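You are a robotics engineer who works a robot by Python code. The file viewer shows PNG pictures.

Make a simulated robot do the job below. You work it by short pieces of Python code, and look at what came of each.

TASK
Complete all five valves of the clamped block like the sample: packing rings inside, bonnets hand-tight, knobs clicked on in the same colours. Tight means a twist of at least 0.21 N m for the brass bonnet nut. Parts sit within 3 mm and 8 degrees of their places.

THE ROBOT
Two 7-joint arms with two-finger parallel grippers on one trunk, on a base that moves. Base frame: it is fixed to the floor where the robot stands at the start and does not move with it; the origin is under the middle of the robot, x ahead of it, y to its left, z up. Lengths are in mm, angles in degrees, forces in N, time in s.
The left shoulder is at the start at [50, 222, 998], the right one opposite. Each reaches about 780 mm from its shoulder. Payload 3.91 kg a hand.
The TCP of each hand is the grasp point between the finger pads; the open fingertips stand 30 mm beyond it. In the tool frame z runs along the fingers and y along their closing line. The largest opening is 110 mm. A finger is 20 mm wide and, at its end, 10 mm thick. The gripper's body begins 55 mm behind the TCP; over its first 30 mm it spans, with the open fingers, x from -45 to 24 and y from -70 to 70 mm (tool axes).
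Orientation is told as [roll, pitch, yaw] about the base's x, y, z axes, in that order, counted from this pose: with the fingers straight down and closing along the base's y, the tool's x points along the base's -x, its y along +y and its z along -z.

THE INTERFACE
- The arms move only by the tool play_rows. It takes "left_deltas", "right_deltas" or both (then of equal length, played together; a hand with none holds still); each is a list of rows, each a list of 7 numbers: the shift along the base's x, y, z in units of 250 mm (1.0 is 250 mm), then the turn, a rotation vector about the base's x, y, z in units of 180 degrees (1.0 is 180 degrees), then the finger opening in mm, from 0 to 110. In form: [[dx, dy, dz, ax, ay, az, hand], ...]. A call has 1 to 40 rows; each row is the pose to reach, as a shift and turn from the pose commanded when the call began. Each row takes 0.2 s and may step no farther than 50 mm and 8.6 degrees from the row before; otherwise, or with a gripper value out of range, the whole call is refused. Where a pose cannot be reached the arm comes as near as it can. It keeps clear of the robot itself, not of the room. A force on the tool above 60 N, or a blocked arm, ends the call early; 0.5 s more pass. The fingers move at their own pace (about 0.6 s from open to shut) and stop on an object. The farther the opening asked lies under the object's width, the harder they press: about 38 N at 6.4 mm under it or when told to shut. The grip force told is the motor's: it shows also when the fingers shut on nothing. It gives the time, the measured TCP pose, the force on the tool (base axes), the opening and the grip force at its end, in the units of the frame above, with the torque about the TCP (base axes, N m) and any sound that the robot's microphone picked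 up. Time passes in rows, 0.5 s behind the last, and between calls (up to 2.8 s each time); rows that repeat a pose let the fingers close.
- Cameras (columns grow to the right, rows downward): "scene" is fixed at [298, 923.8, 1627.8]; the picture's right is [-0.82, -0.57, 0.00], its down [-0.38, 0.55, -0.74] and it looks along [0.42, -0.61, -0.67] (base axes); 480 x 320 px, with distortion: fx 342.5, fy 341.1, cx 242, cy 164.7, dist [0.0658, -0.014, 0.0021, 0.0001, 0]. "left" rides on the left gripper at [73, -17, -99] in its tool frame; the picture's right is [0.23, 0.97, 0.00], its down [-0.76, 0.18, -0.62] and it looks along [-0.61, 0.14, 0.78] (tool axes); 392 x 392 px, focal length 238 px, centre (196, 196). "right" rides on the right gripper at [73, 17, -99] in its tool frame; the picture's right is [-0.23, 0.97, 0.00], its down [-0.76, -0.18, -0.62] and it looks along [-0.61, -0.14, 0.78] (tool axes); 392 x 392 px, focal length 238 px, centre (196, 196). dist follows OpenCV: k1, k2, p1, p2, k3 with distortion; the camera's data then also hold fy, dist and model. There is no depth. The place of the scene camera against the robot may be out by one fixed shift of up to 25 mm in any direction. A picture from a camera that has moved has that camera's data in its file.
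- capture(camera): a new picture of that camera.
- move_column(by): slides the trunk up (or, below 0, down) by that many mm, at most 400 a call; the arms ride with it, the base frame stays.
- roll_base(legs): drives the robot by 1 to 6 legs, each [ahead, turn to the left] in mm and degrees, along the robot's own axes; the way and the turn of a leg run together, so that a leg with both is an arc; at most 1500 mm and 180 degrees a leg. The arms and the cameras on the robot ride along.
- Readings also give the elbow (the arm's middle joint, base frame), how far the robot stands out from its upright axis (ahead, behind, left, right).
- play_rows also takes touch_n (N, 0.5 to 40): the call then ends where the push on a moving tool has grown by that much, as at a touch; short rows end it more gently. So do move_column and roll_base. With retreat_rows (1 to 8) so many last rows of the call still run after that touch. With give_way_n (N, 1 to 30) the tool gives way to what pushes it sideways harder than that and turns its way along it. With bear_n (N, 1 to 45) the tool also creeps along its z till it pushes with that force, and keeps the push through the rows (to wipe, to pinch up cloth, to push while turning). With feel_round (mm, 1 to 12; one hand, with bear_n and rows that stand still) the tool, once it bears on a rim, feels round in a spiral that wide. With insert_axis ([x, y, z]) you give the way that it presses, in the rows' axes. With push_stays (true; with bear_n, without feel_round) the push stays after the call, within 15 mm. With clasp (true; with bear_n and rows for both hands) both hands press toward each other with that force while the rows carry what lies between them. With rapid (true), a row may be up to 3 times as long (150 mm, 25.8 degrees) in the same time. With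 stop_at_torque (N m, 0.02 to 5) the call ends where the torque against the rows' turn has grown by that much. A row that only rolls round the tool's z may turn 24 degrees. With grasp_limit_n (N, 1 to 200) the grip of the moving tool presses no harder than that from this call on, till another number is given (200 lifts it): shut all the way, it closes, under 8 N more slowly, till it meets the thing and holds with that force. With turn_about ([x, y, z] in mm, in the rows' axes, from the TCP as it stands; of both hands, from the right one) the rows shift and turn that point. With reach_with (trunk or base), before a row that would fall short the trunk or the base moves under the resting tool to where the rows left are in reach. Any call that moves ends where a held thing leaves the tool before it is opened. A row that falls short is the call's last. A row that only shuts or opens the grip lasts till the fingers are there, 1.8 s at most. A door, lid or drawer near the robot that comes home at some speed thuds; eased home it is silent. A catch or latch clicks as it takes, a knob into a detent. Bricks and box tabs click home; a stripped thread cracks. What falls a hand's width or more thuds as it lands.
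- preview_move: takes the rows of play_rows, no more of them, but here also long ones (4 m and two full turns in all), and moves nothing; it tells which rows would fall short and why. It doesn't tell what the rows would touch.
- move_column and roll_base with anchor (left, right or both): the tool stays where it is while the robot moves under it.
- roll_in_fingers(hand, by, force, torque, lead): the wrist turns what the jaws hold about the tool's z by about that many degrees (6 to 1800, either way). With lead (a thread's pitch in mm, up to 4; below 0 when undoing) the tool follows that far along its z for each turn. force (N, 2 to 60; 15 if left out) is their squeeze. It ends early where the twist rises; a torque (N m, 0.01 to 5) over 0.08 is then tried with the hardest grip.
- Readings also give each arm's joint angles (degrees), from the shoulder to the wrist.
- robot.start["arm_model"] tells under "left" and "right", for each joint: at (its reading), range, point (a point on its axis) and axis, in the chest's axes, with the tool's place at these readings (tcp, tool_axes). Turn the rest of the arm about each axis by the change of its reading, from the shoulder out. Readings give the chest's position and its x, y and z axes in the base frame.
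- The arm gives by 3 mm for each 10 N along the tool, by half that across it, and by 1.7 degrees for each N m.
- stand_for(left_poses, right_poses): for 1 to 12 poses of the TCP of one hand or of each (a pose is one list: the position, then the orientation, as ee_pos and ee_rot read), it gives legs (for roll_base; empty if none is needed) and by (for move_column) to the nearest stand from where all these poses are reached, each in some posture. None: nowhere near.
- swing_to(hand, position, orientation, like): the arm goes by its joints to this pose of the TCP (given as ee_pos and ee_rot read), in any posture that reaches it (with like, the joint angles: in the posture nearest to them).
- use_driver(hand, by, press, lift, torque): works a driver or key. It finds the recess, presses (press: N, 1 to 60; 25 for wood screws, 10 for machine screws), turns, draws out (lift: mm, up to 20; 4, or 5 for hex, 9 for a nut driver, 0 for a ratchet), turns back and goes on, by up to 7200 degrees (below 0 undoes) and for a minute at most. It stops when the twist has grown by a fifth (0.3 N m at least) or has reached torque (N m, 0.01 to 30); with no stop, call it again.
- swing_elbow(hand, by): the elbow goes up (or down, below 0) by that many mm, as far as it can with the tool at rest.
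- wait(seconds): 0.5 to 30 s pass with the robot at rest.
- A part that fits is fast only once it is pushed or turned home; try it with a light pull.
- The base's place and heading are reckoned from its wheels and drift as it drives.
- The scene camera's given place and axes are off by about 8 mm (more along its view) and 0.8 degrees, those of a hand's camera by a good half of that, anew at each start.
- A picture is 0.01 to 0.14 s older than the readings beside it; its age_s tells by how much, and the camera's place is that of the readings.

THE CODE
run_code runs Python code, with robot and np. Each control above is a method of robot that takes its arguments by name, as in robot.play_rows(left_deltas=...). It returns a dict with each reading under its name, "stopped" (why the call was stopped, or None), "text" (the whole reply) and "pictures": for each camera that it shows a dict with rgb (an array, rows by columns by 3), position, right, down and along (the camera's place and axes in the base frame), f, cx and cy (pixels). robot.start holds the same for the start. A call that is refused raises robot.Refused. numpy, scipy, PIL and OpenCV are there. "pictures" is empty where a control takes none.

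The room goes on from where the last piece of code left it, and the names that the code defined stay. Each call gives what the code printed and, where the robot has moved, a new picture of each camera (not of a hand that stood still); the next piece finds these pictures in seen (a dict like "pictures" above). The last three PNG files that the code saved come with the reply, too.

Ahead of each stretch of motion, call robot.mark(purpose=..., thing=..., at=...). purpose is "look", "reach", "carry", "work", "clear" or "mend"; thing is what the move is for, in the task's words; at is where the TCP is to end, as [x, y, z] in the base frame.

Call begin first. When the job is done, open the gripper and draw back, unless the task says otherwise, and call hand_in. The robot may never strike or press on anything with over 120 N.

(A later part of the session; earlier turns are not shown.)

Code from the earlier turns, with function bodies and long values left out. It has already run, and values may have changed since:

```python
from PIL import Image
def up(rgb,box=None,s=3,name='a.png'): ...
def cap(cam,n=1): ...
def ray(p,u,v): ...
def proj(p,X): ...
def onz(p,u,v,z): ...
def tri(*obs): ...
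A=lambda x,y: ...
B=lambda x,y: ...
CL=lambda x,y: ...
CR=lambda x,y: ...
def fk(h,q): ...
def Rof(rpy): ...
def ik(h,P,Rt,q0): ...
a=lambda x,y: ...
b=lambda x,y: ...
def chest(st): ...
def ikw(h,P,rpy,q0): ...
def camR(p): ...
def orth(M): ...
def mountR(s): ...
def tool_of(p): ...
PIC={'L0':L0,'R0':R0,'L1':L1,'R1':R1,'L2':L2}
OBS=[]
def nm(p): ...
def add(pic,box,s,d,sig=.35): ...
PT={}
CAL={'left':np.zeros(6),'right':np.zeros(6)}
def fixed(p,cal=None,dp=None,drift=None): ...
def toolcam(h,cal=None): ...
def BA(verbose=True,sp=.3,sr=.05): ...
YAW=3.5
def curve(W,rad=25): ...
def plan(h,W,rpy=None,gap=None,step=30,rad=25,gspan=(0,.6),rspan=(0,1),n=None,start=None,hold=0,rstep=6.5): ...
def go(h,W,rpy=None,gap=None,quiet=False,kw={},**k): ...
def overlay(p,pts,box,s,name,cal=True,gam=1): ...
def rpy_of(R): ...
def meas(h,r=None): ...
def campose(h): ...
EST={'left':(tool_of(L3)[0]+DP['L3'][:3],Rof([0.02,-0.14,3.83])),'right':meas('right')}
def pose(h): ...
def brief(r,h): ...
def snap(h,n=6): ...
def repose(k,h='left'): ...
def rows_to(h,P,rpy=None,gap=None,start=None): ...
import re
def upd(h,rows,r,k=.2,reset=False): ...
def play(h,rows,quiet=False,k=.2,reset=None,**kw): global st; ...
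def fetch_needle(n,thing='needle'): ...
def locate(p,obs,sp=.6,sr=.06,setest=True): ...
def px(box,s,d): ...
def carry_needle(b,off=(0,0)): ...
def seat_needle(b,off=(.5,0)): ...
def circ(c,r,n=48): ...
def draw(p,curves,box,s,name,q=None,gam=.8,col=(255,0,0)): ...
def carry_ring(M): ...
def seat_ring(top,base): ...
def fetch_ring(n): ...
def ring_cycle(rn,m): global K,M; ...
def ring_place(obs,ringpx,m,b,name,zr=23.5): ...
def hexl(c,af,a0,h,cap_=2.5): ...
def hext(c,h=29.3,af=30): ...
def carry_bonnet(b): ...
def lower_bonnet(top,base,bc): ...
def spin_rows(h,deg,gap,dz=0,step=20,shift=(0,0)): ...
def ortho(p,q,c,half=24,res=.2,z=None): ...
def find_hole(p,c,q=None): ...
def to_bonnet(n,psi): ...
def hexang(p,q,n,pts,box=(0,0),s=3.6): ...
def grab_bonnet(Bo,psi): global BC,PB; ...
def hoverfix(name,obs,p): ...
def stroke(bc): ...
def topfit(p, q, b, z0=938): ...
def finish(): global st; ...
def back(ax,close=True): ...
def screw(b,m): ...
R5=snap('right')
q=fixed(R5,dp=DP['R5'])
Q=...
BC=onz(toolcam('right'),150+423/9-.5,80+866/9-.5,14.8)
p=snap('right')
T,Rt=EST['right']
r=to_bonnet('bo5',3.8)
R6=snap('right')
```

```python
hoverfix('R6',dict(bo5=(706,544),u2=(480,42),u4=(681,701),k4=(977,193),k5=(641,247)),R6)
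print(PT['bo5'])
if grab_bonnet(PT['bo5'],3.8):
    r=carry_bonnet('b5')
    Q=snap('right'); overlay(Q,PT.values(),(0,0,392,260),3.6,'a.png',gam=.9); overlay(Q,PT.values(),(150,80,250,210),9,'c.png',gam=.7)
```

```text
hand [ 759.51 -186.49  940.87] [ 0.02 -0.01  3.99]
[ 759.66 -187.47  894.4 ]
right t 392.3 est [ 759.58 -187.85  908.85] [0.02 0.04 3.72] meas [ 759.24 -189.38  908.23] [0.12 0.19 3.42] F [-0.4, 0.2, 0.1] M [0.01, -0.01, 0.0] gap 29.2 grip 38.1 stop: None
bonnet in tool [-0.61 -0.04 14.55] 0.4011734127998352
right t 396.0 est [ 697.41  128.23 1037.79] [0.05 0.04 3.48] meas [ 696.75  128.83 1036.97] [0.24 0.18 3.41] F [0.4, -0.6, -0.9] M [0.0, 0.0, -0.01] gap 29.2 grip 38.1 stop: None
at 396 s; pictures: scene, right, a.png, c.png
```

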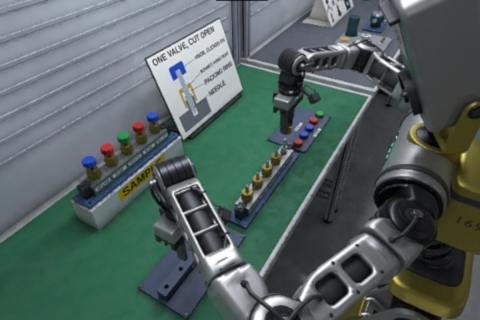

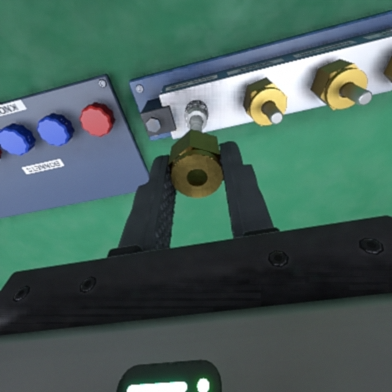

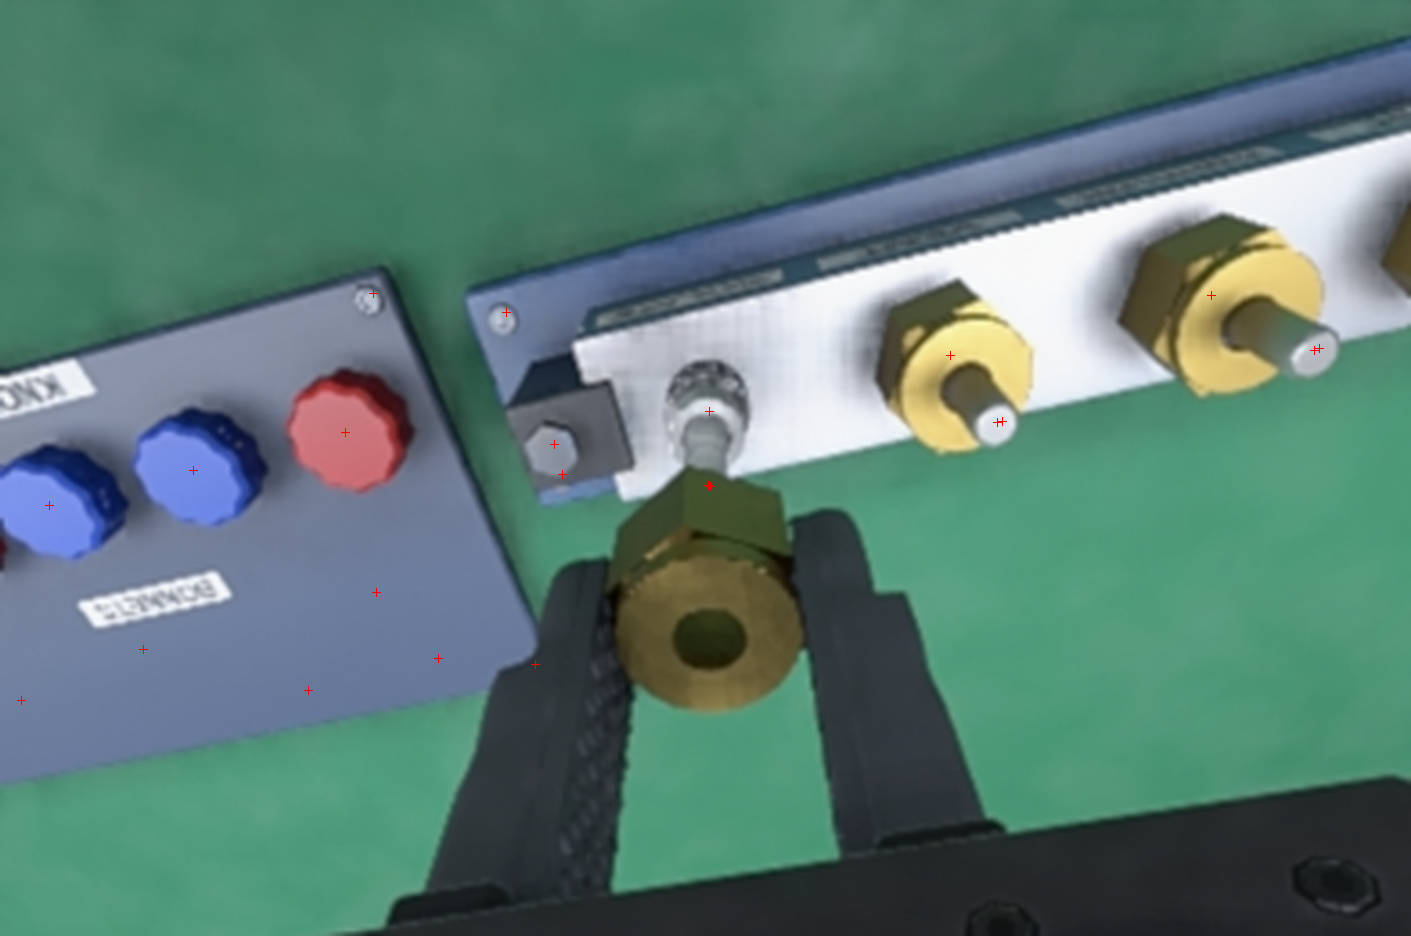

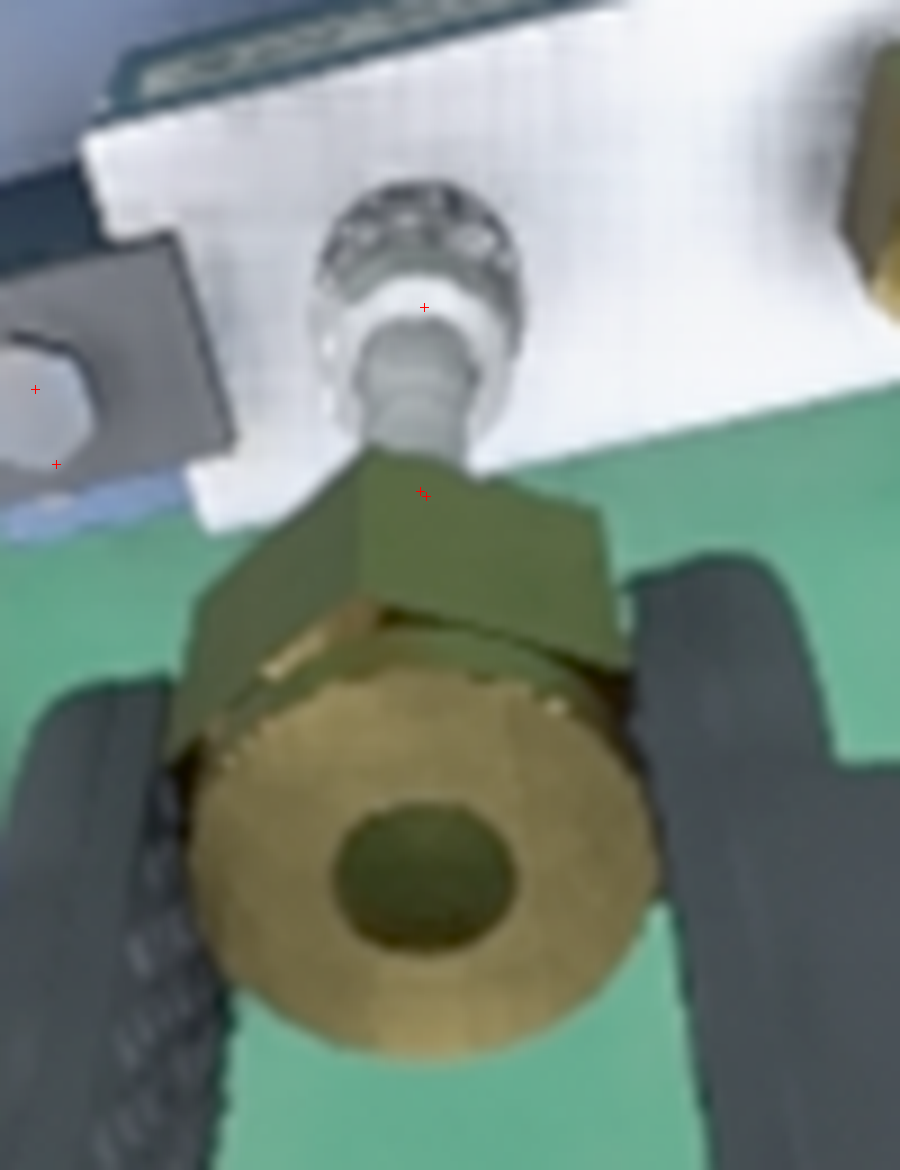

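```python
hoverfix('Q5',dict(t3=(503,319),u1=(369,299),clampR=(550,450),k1=(344,436),k2=(192,473),k3=(49,507)),Q)
BC=onz(toolcam('right'),150+425/9-.5,80+878/9-.5,14.6); print(BC)
ok=screw('b5','mm5')
p=snap('right'); overlay(p,PT.values(),(0,0,392,260),3.6,'a.png',gam=.9)
sc3=cap('scene',8); up(sc3['rgb'],(60,100,340,235),5,'b.png')
```

```text
hand [ 696.16  129.68 1038.07] [0.01 0.07 3.54]
[-0.36 -0.2  14.6 ]
right t 400.9 est [697.4  127.81 961.29] [0.05 0.02 3.5 ] meas [697.8  126.44 961.29] [0.27 0.11 3.5 ] F [-0.8, 2.7, 0.6] M [0.08, -0.01, 0.0] gap 29.2 grip 38.2 stop: stopped in row 22 (right hand): the force on the tool changed by as much as was asked; the commanded pose now lies on the row's line, as far along as the tool got
not seated as expected
at 401 s; pictures: scene, right, a.png, b.png
```

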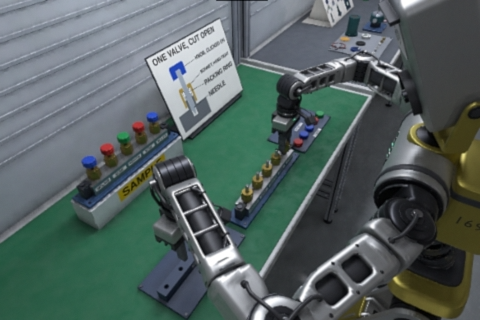

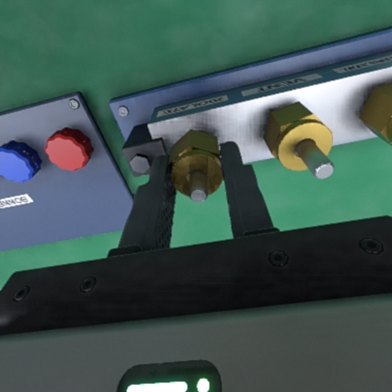

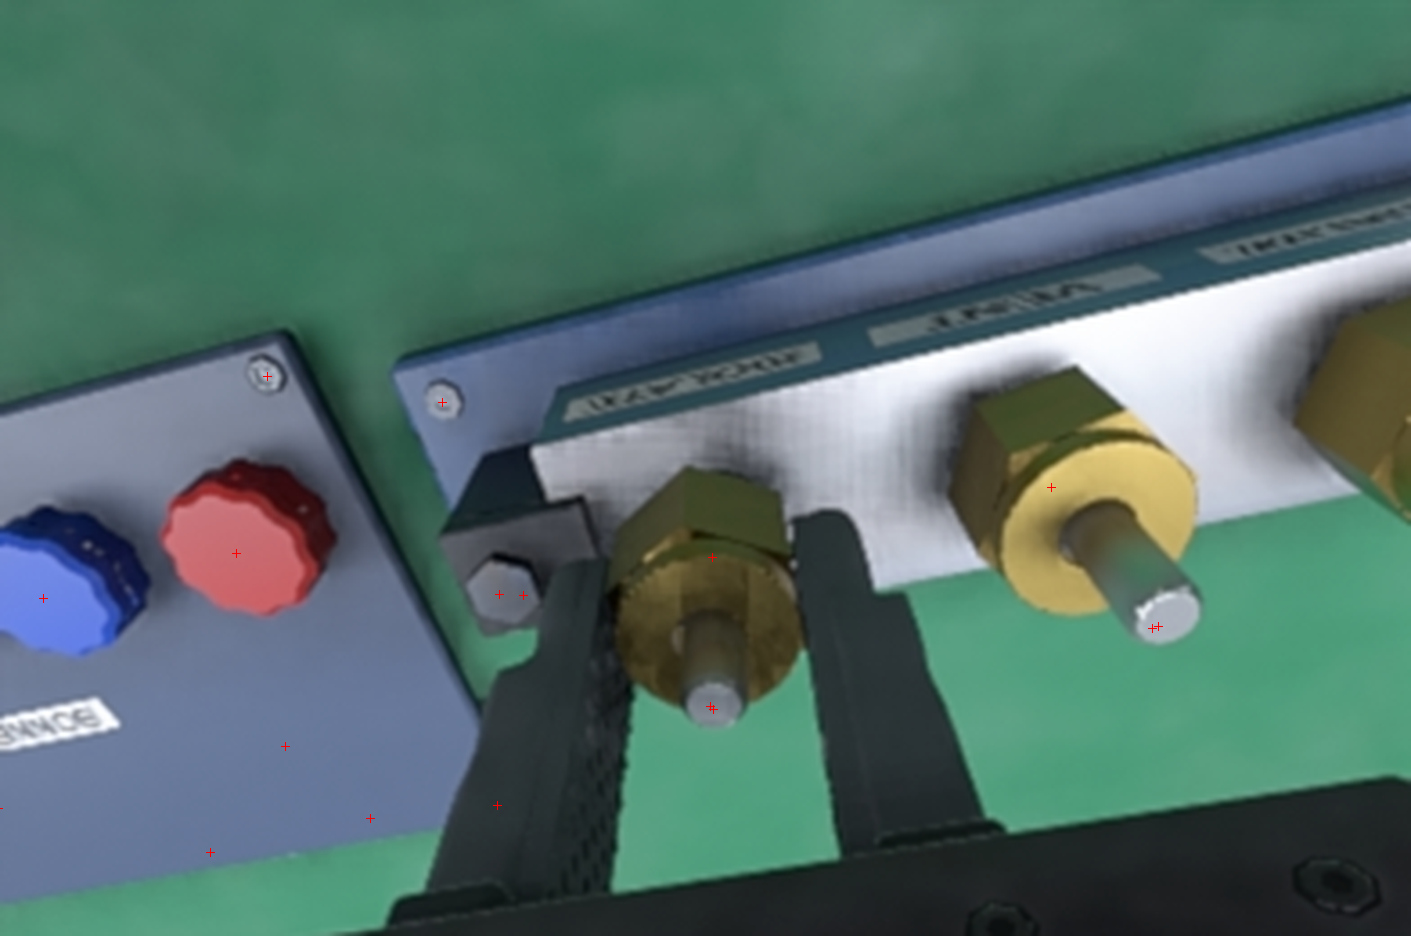

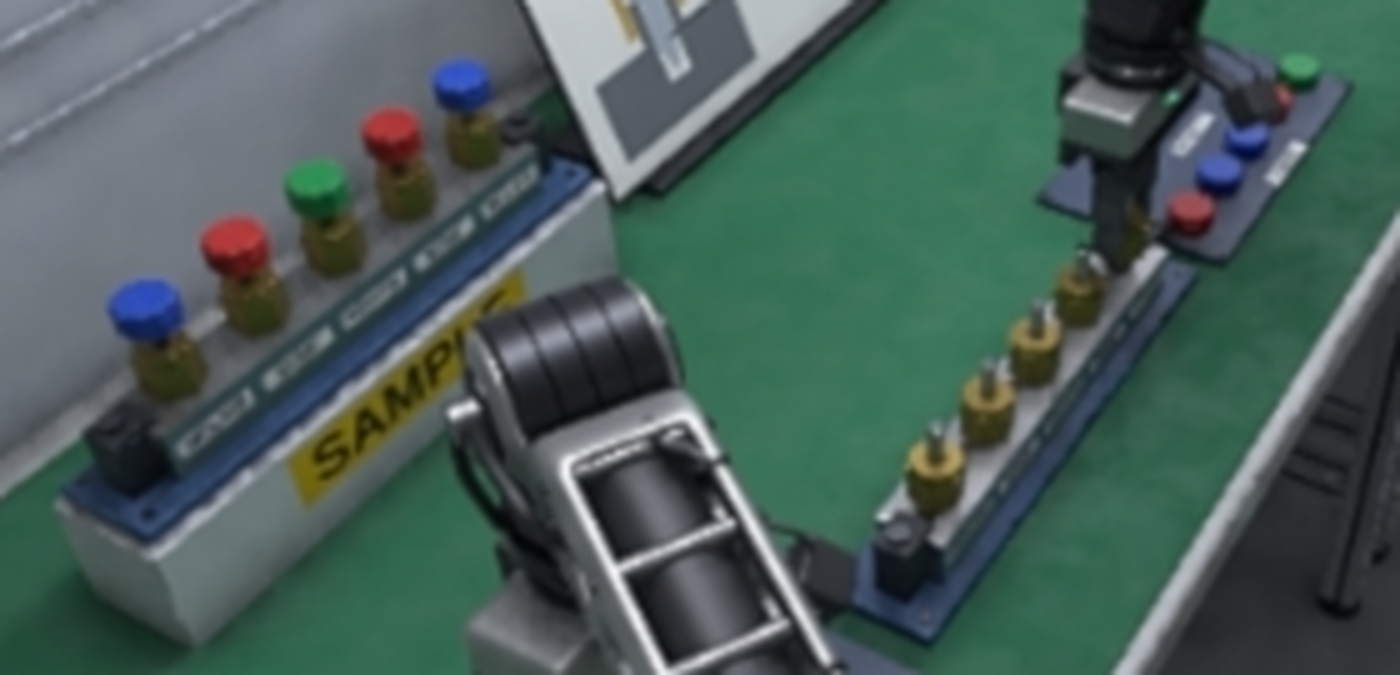

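```python
hoverfix('S5',dict(t3=(444,401),u1=(265,374),clampR=(502,592),k1=(238,553)),p)
T,Rt=EST['right']; off=Rt@np.r_[BC[:2],0]; print('bonnet axis',T+off,'port',PT['b5'])
x,y=T[0]-.15,T[1]+.9
robot.mark(purpose='carry',thing='bonnet',at=[x,y,957])
r=play('right',rows_to('right',[[x,y,z] for z in (961,959.8,958.6,957.4,956.2,955.4)],[0,0,YAW]),touch_n=4)
p=snap('right'); overlay(p,PT.values(),(100,90,350,220),5.6,'a.png',gam=.8)
```

```text
hand [697.73 127.21 961.04] [ 0.11 -0.02  3.46]
bonnet axis [698.1  127.03 961.04] port [697.64 128.02 919.85]
right t 402.6 est [697.61 128.17 955.95] [ 0.02 -0.    3.52] meas [697.74 128.41 955.95] [ 0.08 -0.02  3.58] F [-1.2, 2.5, -0.1] M [0.03, 0.01, 0.0] gap 29.2 grip 38.2 stop: stopped in row 6 (right hand): the force on the tool changed by as much as was asked; the commanded pose now lies on the row's line, as far along as the tool got
at 403 s; pictures: scene, right, a.png
```

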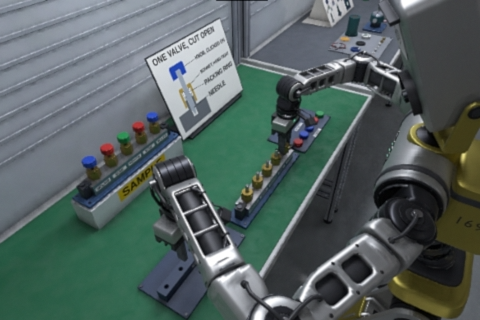

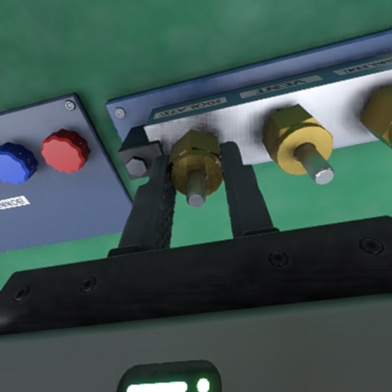

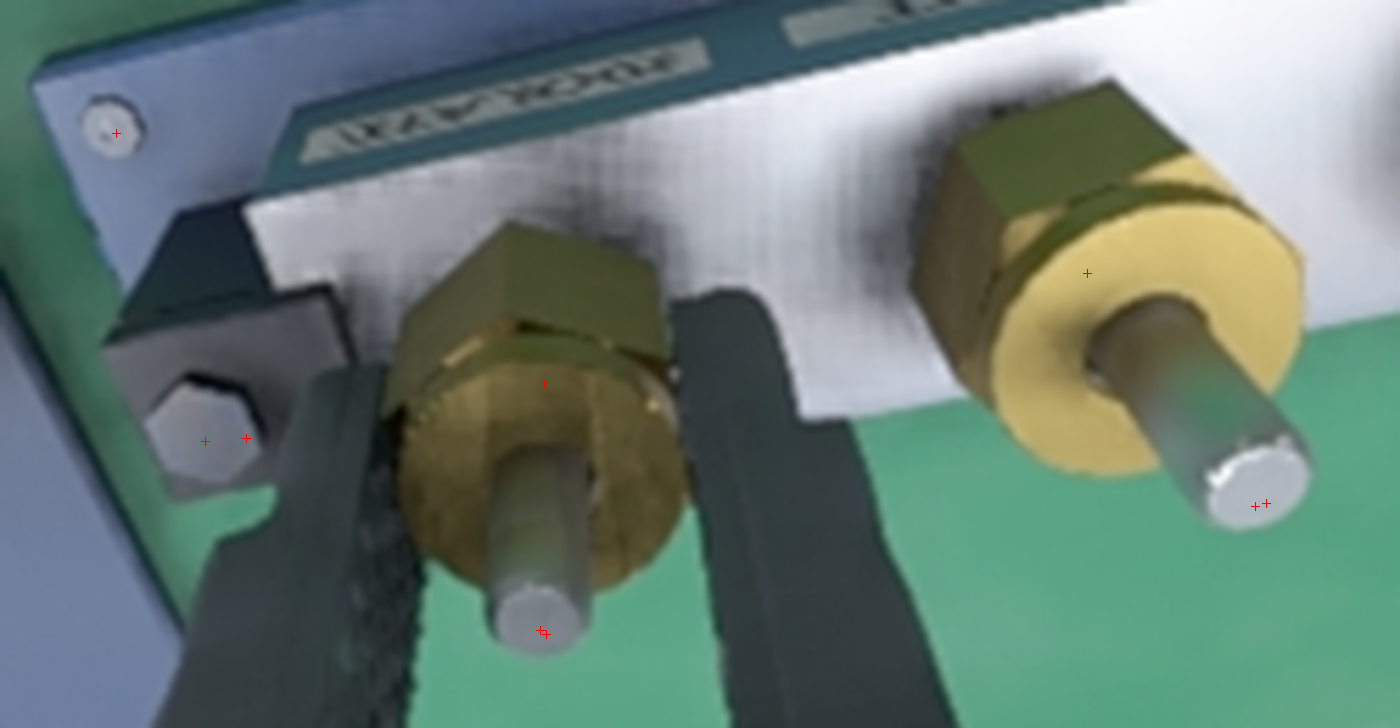

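```python
robot.mark(purpose='work',thing='bonnet',at=[PT['b5'][0],PT['b5'][1],952])
bc=BC; ok=True
for i in range(4):
    r,ax=stroke(bc); bc=(0,0)
    if r['stopped']: ok=False; break
    r=back(ax)
    if r['stopped']: ok=False; break
if ok: r=finish()
p=snap('right'); overlay(p,PT.values(),(0,0,392,260),3.6,'a.png',gam=.9)
```

```text
stroke: z 955.57 rpy [  0.15  -0.16 123.82] F [-4.9, 8.3, 1.5] M [-0.19, -0.04, 0.03] gap 29.2 None [78.7, 38.5, -76.3, 107.3, -96.4, 98.8, 127.2]
back: F [1.8, 4.7, -0.3] M [0.11, -0.01, -0.02] gap 29.1 None
stroke: z 954.81 rpy [  0.1   -0.1  123.82] F [-7.6, 8.6, 3.6] M [-0.06, -0.01, 0.0] gap 29.1 None [74.8, 37.6, -71.9, 107.3, -98.9, 101.6, 126.8]
back: F [0.9, 4.9, 0.4] M [0.13, 0.03, 0.05] gap 29.1 None
stroke: z 954.23 rpy [  0.04  -0.36 123.8 ] F [-7.1, 5.6, 4.1] M [0.07, 0.12, 0.05] gap 29.1 None [71.6, 36.7, -68.1, 107.2, -100.8, 104.1, 126.3]
back: F [-0.4, 4.6, 0.7] M [0.12, -0.03, 0.01] gap 29.1 None
stroke: z 952.7 rpy [  0.08  -0.18 123.93] F [-6.4, 5.8, 3.8] M [-0.15, 0.07, 0.03] gap 29.1 None [72.4, 37.0, -69.3, 107.2, -100.5, 103.3, 126.4]
   ! off by [ 1.47 -0.1  -2.2 ]
back: F [2.0, 4.9, -0.8] M [0.13, -0.04, 0.01] gap 29.1 None
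right t 446.9 est [697.2  128.44 950.69] [  0.01  -0.21 -78.32] meas [697.2  128.44 950.69] [  0.01  -0.21 -78.32] F [0.1, 0.0, -0.3] M [-0.05, -0.03, -0.05] gap 45.9 grip 0.0 stop: the twist at the wrist rose to the torque asked for
   > fingers rolled: 133.0
   > strokes: 3
at 447 s; pictures: scene, right, a.png
```

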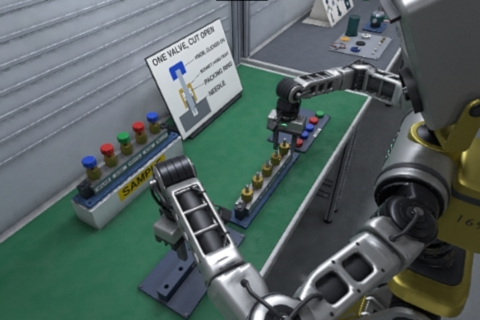

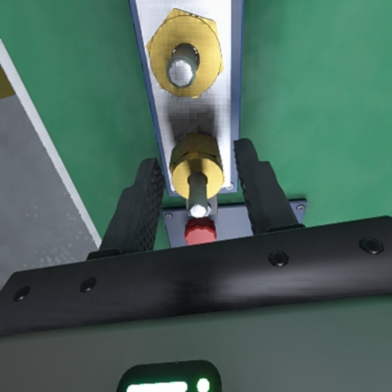

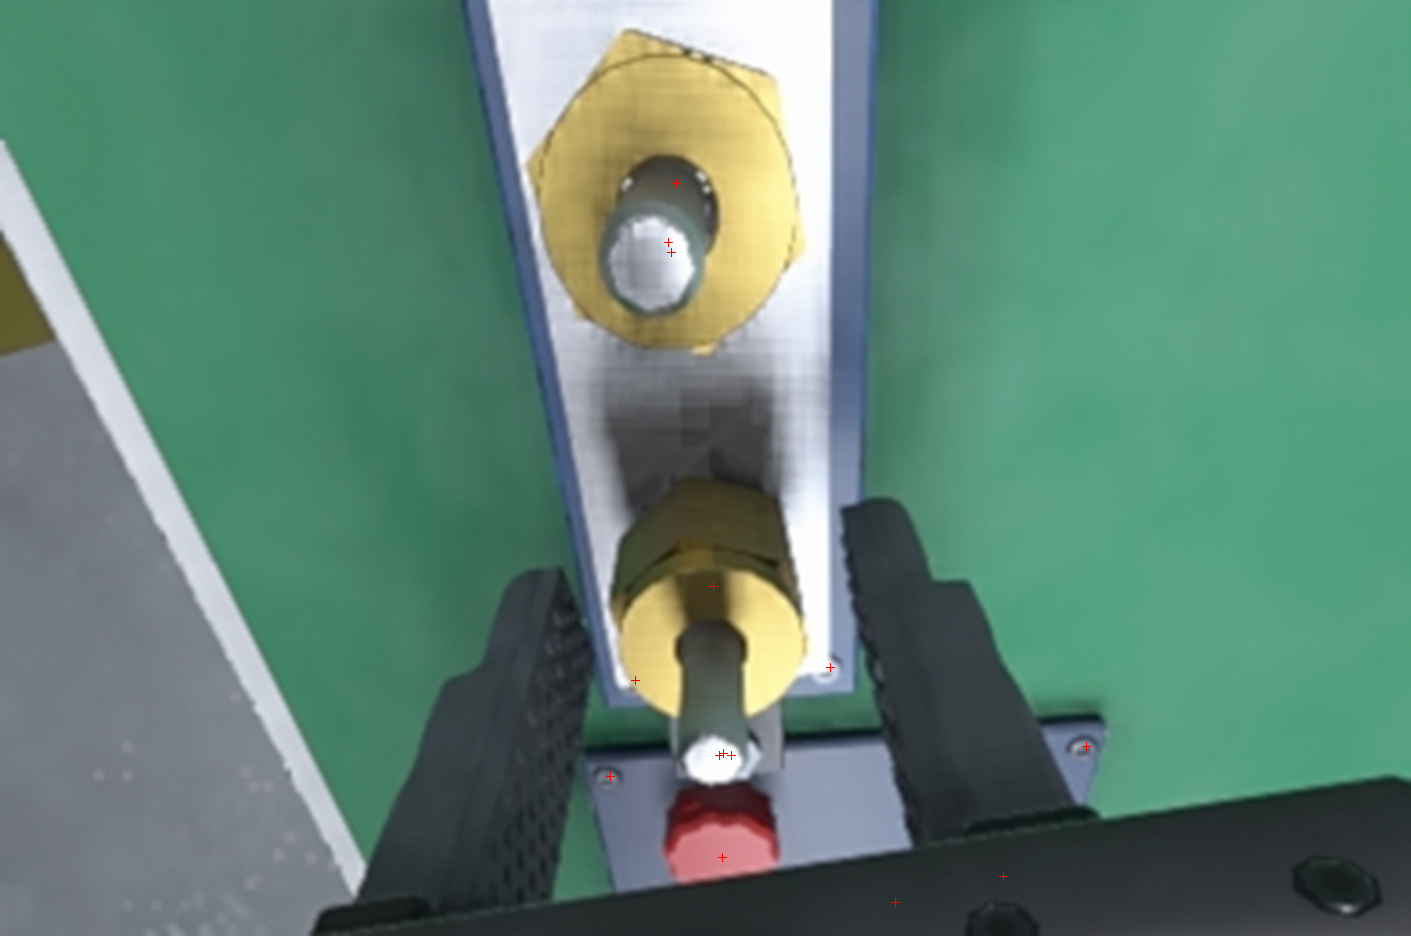

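```python
S6=p; hoverfix('S6',dict(u1=(606,777),u3=(1082,746),k1=(720,858)),S6)
from scipy.ndimage import map_coordinates
def knobfit(p,q,c,show=None):
    im,X,Y=ortho(p,q,c,half=26,res=.2); imf=im.astype(float); c0=np.array([0.,0.])
    th=np.radians(np.arange(0,360,2)); rr=np.arange(11.5,18.5,.1)
    for it in range(3):
        I=((c0[0]+np.outer(np.cos(th),rr))+26)/.2; J=((c0[1]+np.outer(np.sin(th),rr))+26)/.2
        V=np.stack([map_coordinates(imf[...,k],[I,J],order=1) for k in range(3)],-1)
        ref=np.median(V[:,:8],axis=1,keepdims=True); D=np.linalg.norm(V-ref,axis=-1)
        thr=max(14,.22*np.median(np.linalg.norm(ref,axis=-1))*.6)
        R_=np.array([rr[np.argmax(d>thr)] if (d>thr).any() else np.nan for d in D]); m=np.isfinite(R_)
        A_=np.c_[np.ones(len(th)),np.cos(th),np.sin(th),np.cos(12*th),np.sin(12*th)]
        w=m.copy()
        for k in range(3):
            co=np.linalg.lstsq(A_[w],R_[w],rcond=None)[0]; e=R_-A_@co; w=m&(np.abs(np.nan_to_num(e,nan=9))<max(.35,2*np.nanstd(e[w])))
        c0=c0+co[1:3]
    ph=np.degrees(np.arctan2(co[4],co[3]))/12
    return np.array([c[0]+c0[0],c[1]+c0[1],c[2]]),round(co[0],2),round(np.hypot(co[3],co[4]),2),round(ph,1),int(w.sum()),im
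ims=[]
for k,pn in (('k1','R2'),('k2','R2'),('k3','R2'),('k3','R4'),('k4','R5'),('k4','R6'),('k5','R5'),('k5','R6')):
    o=knobfit(PIC[pn],fixed(PIC[pn],dp=DP[pn]),PT[k]); print(k,pn,PT[k],*o[:5]); ims.append(o[5])
Image.fromarray(np.vstack([np.hstack(ims[:4]),np.hstack(ims[4:])])).save('a.png')
```

```text
hand [697.88 128.56 950.63] [  0.08  -0.22 -78.33]
k1 R2 [698.1   17.25 883.14] [699.27  16.75 883.14] 14.5 0.01 5.8 180
k2 R2 [701.36 -34.13 883.14] [702.49 -35.07 883.14] 14.44 0.02 -4.4 179
k3 R2 [704.55 -85.61 883.13] [705.72 -86.94 883.13] 14.38 0.01 3.8 180
k3 R4 [704.55 -85.61 883.13] [705.27 -87.12 883.13] 14.54 0.01 -8.9 180
k4 R5 [ 711.64 -136.61  883.14] [ 712.42 -137.02  883.14] 14.57 0.01 -13.2 180
k4 R6 [ 711.64 -136.61  883.14] [ 712.47 -136.95  883.14] 14.49 0.0 3.4 180
k5 R5 [ 711.01 -189.91  883.1 ] [ 711.85 -190.46  883.1 ] 14.45 0.01 13.1 180
k5 R6 [ 711.01 -189.91  883.1 ] [ 711.85 -190.31  883.1 ] 14.51 0.01 -13.5 178
at 447 s; pictures: a.png
```

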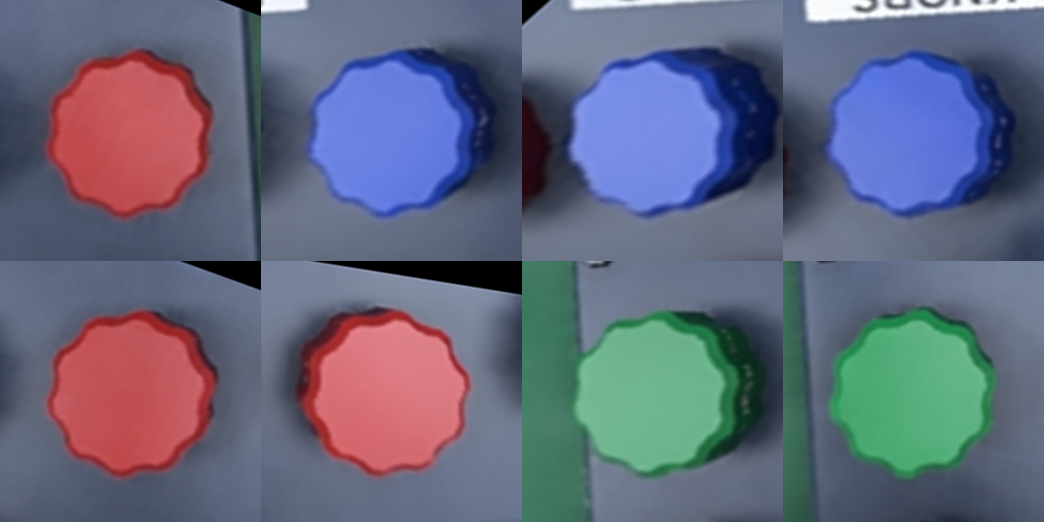

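```python
def knobfit(p,q,c,H=10,rmax=18.5):
    im,X,Y=ortho(p,q,c,half=26,res=.2); imf=im.astype(float); c0=np.array([0.,0.])
    th=np.radians(np.arange(0,360,2)); rr=np.arange(10.5,rmax,.05)
    for it in range(4):
        I=((c0[0]+np.outer(np.cos(th),rr))+26)/.2; J=((c0[1]+np.outer(np.sin(th),rr))+26)/.2
        V=np.stack([map_coordinates(imf[...,k],[I,J],order=1) for k in range(3)],-1)
        ref=np.median(V[:,:16],axis=1,keepdims=True); D=np.linalg.norm(V-ref,axis=-1)
        thr=max(12,.13*np.median(np.linalg.norm(ref,axis=-1)))
        R_=np.array([rr[np.argmax(d>thr)] if (d>thr).any() else np.nan for d in D]); m=np.isfinite(R_)
        A_=np.c_[np.ones(len(th)),np.cos(th),np.sin(th),np.cos(H*th),np.sin(H*th)]; w=m.copy()
        for k in range(4):
            co=np.linalg.lstsq(A_[w],R_[w],rcond=None)[0]; e=R_-A_@co; w=m&(np.abs(np.nan_to_num(e,nan=9))<max(.3,2*np.nanstd(e[w])))
        c0=c0+co[1:3]
    return np.array([c[0]+c0[0],c[1]+c0[1],c[2]]),round(co[0],2),round(np.hypot(co[3],co[4]),2),round(np.degrees(np.arctan2(co[4],co[3]))/H,1),int(w.sum())
new=[]
for k,pn in (('k1','R2'),('k1','L4'),('k1','M1'),('k1','S5'),('k1','Q5'),('k2','R2'),('k2','P1'),('k2','Q5'),('k3','R2'),('k3','R3'),('k3','R4'),('k4','R4'),('k4','R5'),('k4','R6'),('k5','R4'),('k5','R5'),('k5','R6')):
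    q=fixed(PIC[pn],dp=DP[pn]); o=knobfit(PIC[pn],q,PT[k]); print(k,pn,*o); new.append((pn,k,*proj(q,o[0]),.3))
OBS[:]=[o for o in OBS if not re.fullmatch(r'k\d',o[1])]+new
BA(False,sp=1.,sr=.15); EST['right']=repose('S6'); print(EST['right'][0],CAL)
for n in ('k1','k2','k3','k4','k5','b1','b2','b3','b4','b5','u1'): print(n,PT[n])
```

```text
k1 R2 [699.26  16.76 883.14] 14.46 0.58 -5.3 180
k1 L4 [699.1   17.19 883.14] 14.37 0.6 -5.5 171
k1 M1 [699.1   17.3  883.14] 14.39 0.58 -5.4 176
k1 S5 [699.19  16.38 883.14] 14.49 0.58 -5.7 178
k1 Q5 [699.71  16.14 883.14] 14.56 0.49 -5.7 165
k2 R2 [702.49 -35.1  883.14] 14.4 0.58 -5.4 180
k2 P1 [702.63 -34.82 883.14] 14.47 0.59 -5.5 179
k2 Q5 [703.   -36.23 883.14] 14.58 0.55 -5.8 171
k3 R2 [705.72 -86.94 883.13] 14.35 0.58 -5.7 180
k3 R3 [705.79 -86.58 883.13] 14.41 0.59 -5.5 180
k3 R4 [705.27 -87.13 883.13] 14.5 0.6 -5.5 180
k4 R4 [ 712.32 -137.81  883.14] 14.39 0.59 -8.9 174
k4 R5 [ 712.41 -137.02  883.14] 14.55 0.61 -8.5 180
k4 R6 [ 712.45 -136.95  883.14] 14.45 0.6 -8.7 179
k5 R4 [ 711.69 -191.06  883.1 ] 14.38 0.57 -5.3 179
k5 R5 [ 711.85 -190.47  883.1 ] 14.42 0.58 -5.5 180
k5 R6 [ 711.83 -190.32  883.1 ] 14.47 0.61 -5.7 177
[697.94 128.54 950.59] {'left': array([-2.28,  1.91,  1.65,  0.12, -0.3 , -0.34]), 'right': array([-0.13, -0.63,  0.41, -0.02,  0.3 , -0.08])}
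k1 [699.11  17.05 883.36]
k2 [702.39 -34.97 883.37]
k3 [705.57 -86.77 883.37]
k4 [ 712.48 -137.23  883.38]
k5 [ 711.86 -190.48  883.36]
b1 [683.19 367.51 919.96]
b2 [686.81 307.68 919.96]
b3 [690.42 247.85 919.97]
b4 [694.   187.98 919.98]
b5 [697.54 128.08 919.97]
u1 [665.73  34.11 866.22]
at 447 s; pictures: none, as the robot has not moved
```

```python
KY=-5.5
def to_knob(n,psi=KY,zc=1022):
    T=EST['right'][0]; Kb=PT[n]
    robot.mark(purpose='reach',thing='knob',at=[Kb[0],Kb[1],899])
    rows=plan('right',[[T[0],T[1],zc],[Kb[0],Kb[1],zc-4],[Kb[0],Kb[1],928]],[0,0,psi],40,step=38,rad=[18,45],rspan=(.1,.9),gspan=(.3,.8))
    return play('right',rows)
r=to_knob('k1')
H=snap('right'); overlay(H,PT.values(),(0,0,392,260),3.6,'a.png',gam=.8)
for k in ('k1','k2','k3'): print(k,PT[k],*knobfit(H,fixed(H),PT[k]))
```

```text
right t 451.1 est [699.11  16.72 927.92] [ 0.01  0.02 -5.48] meas [699.14  15.41 927.62] [ 0.04  0.09 -5.38] F [1.0, 0.6, -0.6] M [-0.01, 0.03, -0.02] gap 40.3 grip 0.0 stop: None
k1 [699.11  17.05 883.36] [698.94  17.94 883.36] 14.84 0.7 -6.1 163
k2 [702.39 -34.97 883.37] [702.73 -34.74 883.37] 14.46 0.54 -5.5 99
k3 [705.57 -86.77 883.37] [705.87 -86.49 883.37] 14.43 0.56 -5.6 170
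at 451 s; pictures: scene, right, a.png
```

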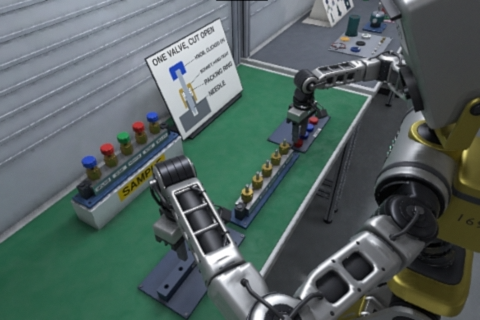

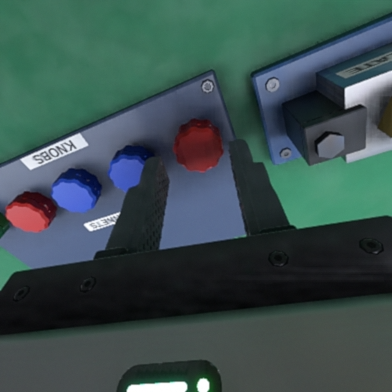

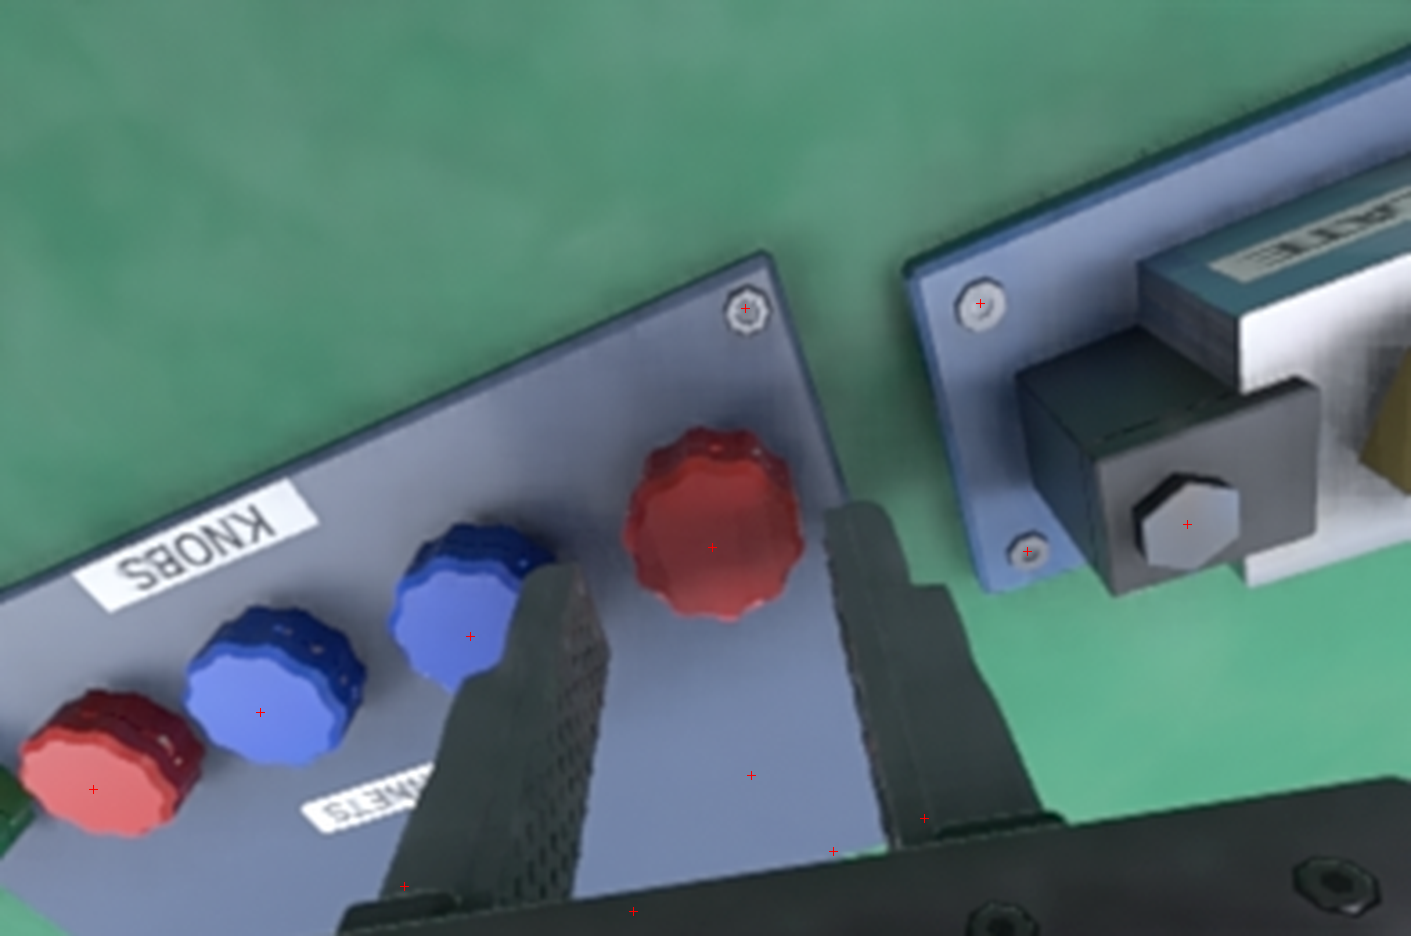

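```python
hoverfix('H2',dict(u1=(746,311),t3=(982,305),t4=(1029,552),clampR=(1191,526)),H)
def grab_knob(Kb,psi=KY):
    global PK,ZK
    rows=plan('right',[[Kb[0],Kb[1],918],[Kb[0],Kb[1],899]],[0,0,psi],39.5,step=11,rad=5,rspan=(0,.4))
    rows+=[rows[-1][:6]+[0.]]
    r=play('right',rows); PK=snap('right'); ZK=EST['right'][0][2]-Kb[2]
    return 29.5<r['right_finger_gap']<34
def carry_knob(b,psi=KY):
    T=EST['right'][0]; M=PT[b]
    robot.mark(purpose='carry',thing='knob',at=[M[0],M[1],984])
    rows=plan('right',[[T[0],T[1],1038],[M[0],M[1],1038],[M[0],M[1],1030]],[0,0,psi],step=38,rad=[55,8],rspan=(.2,.9))
    return play('right',rows)
if grab_knob(PT['k1']):
    r=carry_knob('b2')
    Q=snap('right'); overlay(Q,PT.values(),(0,0,392,260),3.6,'a.png',gam=.9); overlay(Q,[],(150,80,250,210),9,'c.png',gam=.7); overlay(PK,PT.values(),(0,0,392,260),3.6,'b.png',gam=.8)
```

```text
hand [698.77  16.46 927.69] [ 0.04  0.04 -5.51]
right t 452.7 est [699.4   17.17 899.25] [-0.04 -0.01 -5.5 ] meas [700.53  17.51 900.23] [-0.19 -0.04 -5.48] F [-0.6, -0.2, 0.0] M [0.02, -0.01, 0.03] gap 32.6 grip 38.2 stop: None
   ! off by [-2.32 -0.73  1.21]
right t 456.2 est [ 686.35  307.53 1030.24] [-0.04 -0.02 -5.5 ] meas [ 684.5   306.95 1031.21] [-0.22 -0.11 -5.48] F [-0.2, -0.4, -0.7] M [-0.02, 0.02, -0.01] gap 32.7 grip 38.0 stop: None
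at 456 s; pictures: scene, right, a.png, c.png, b.png
```

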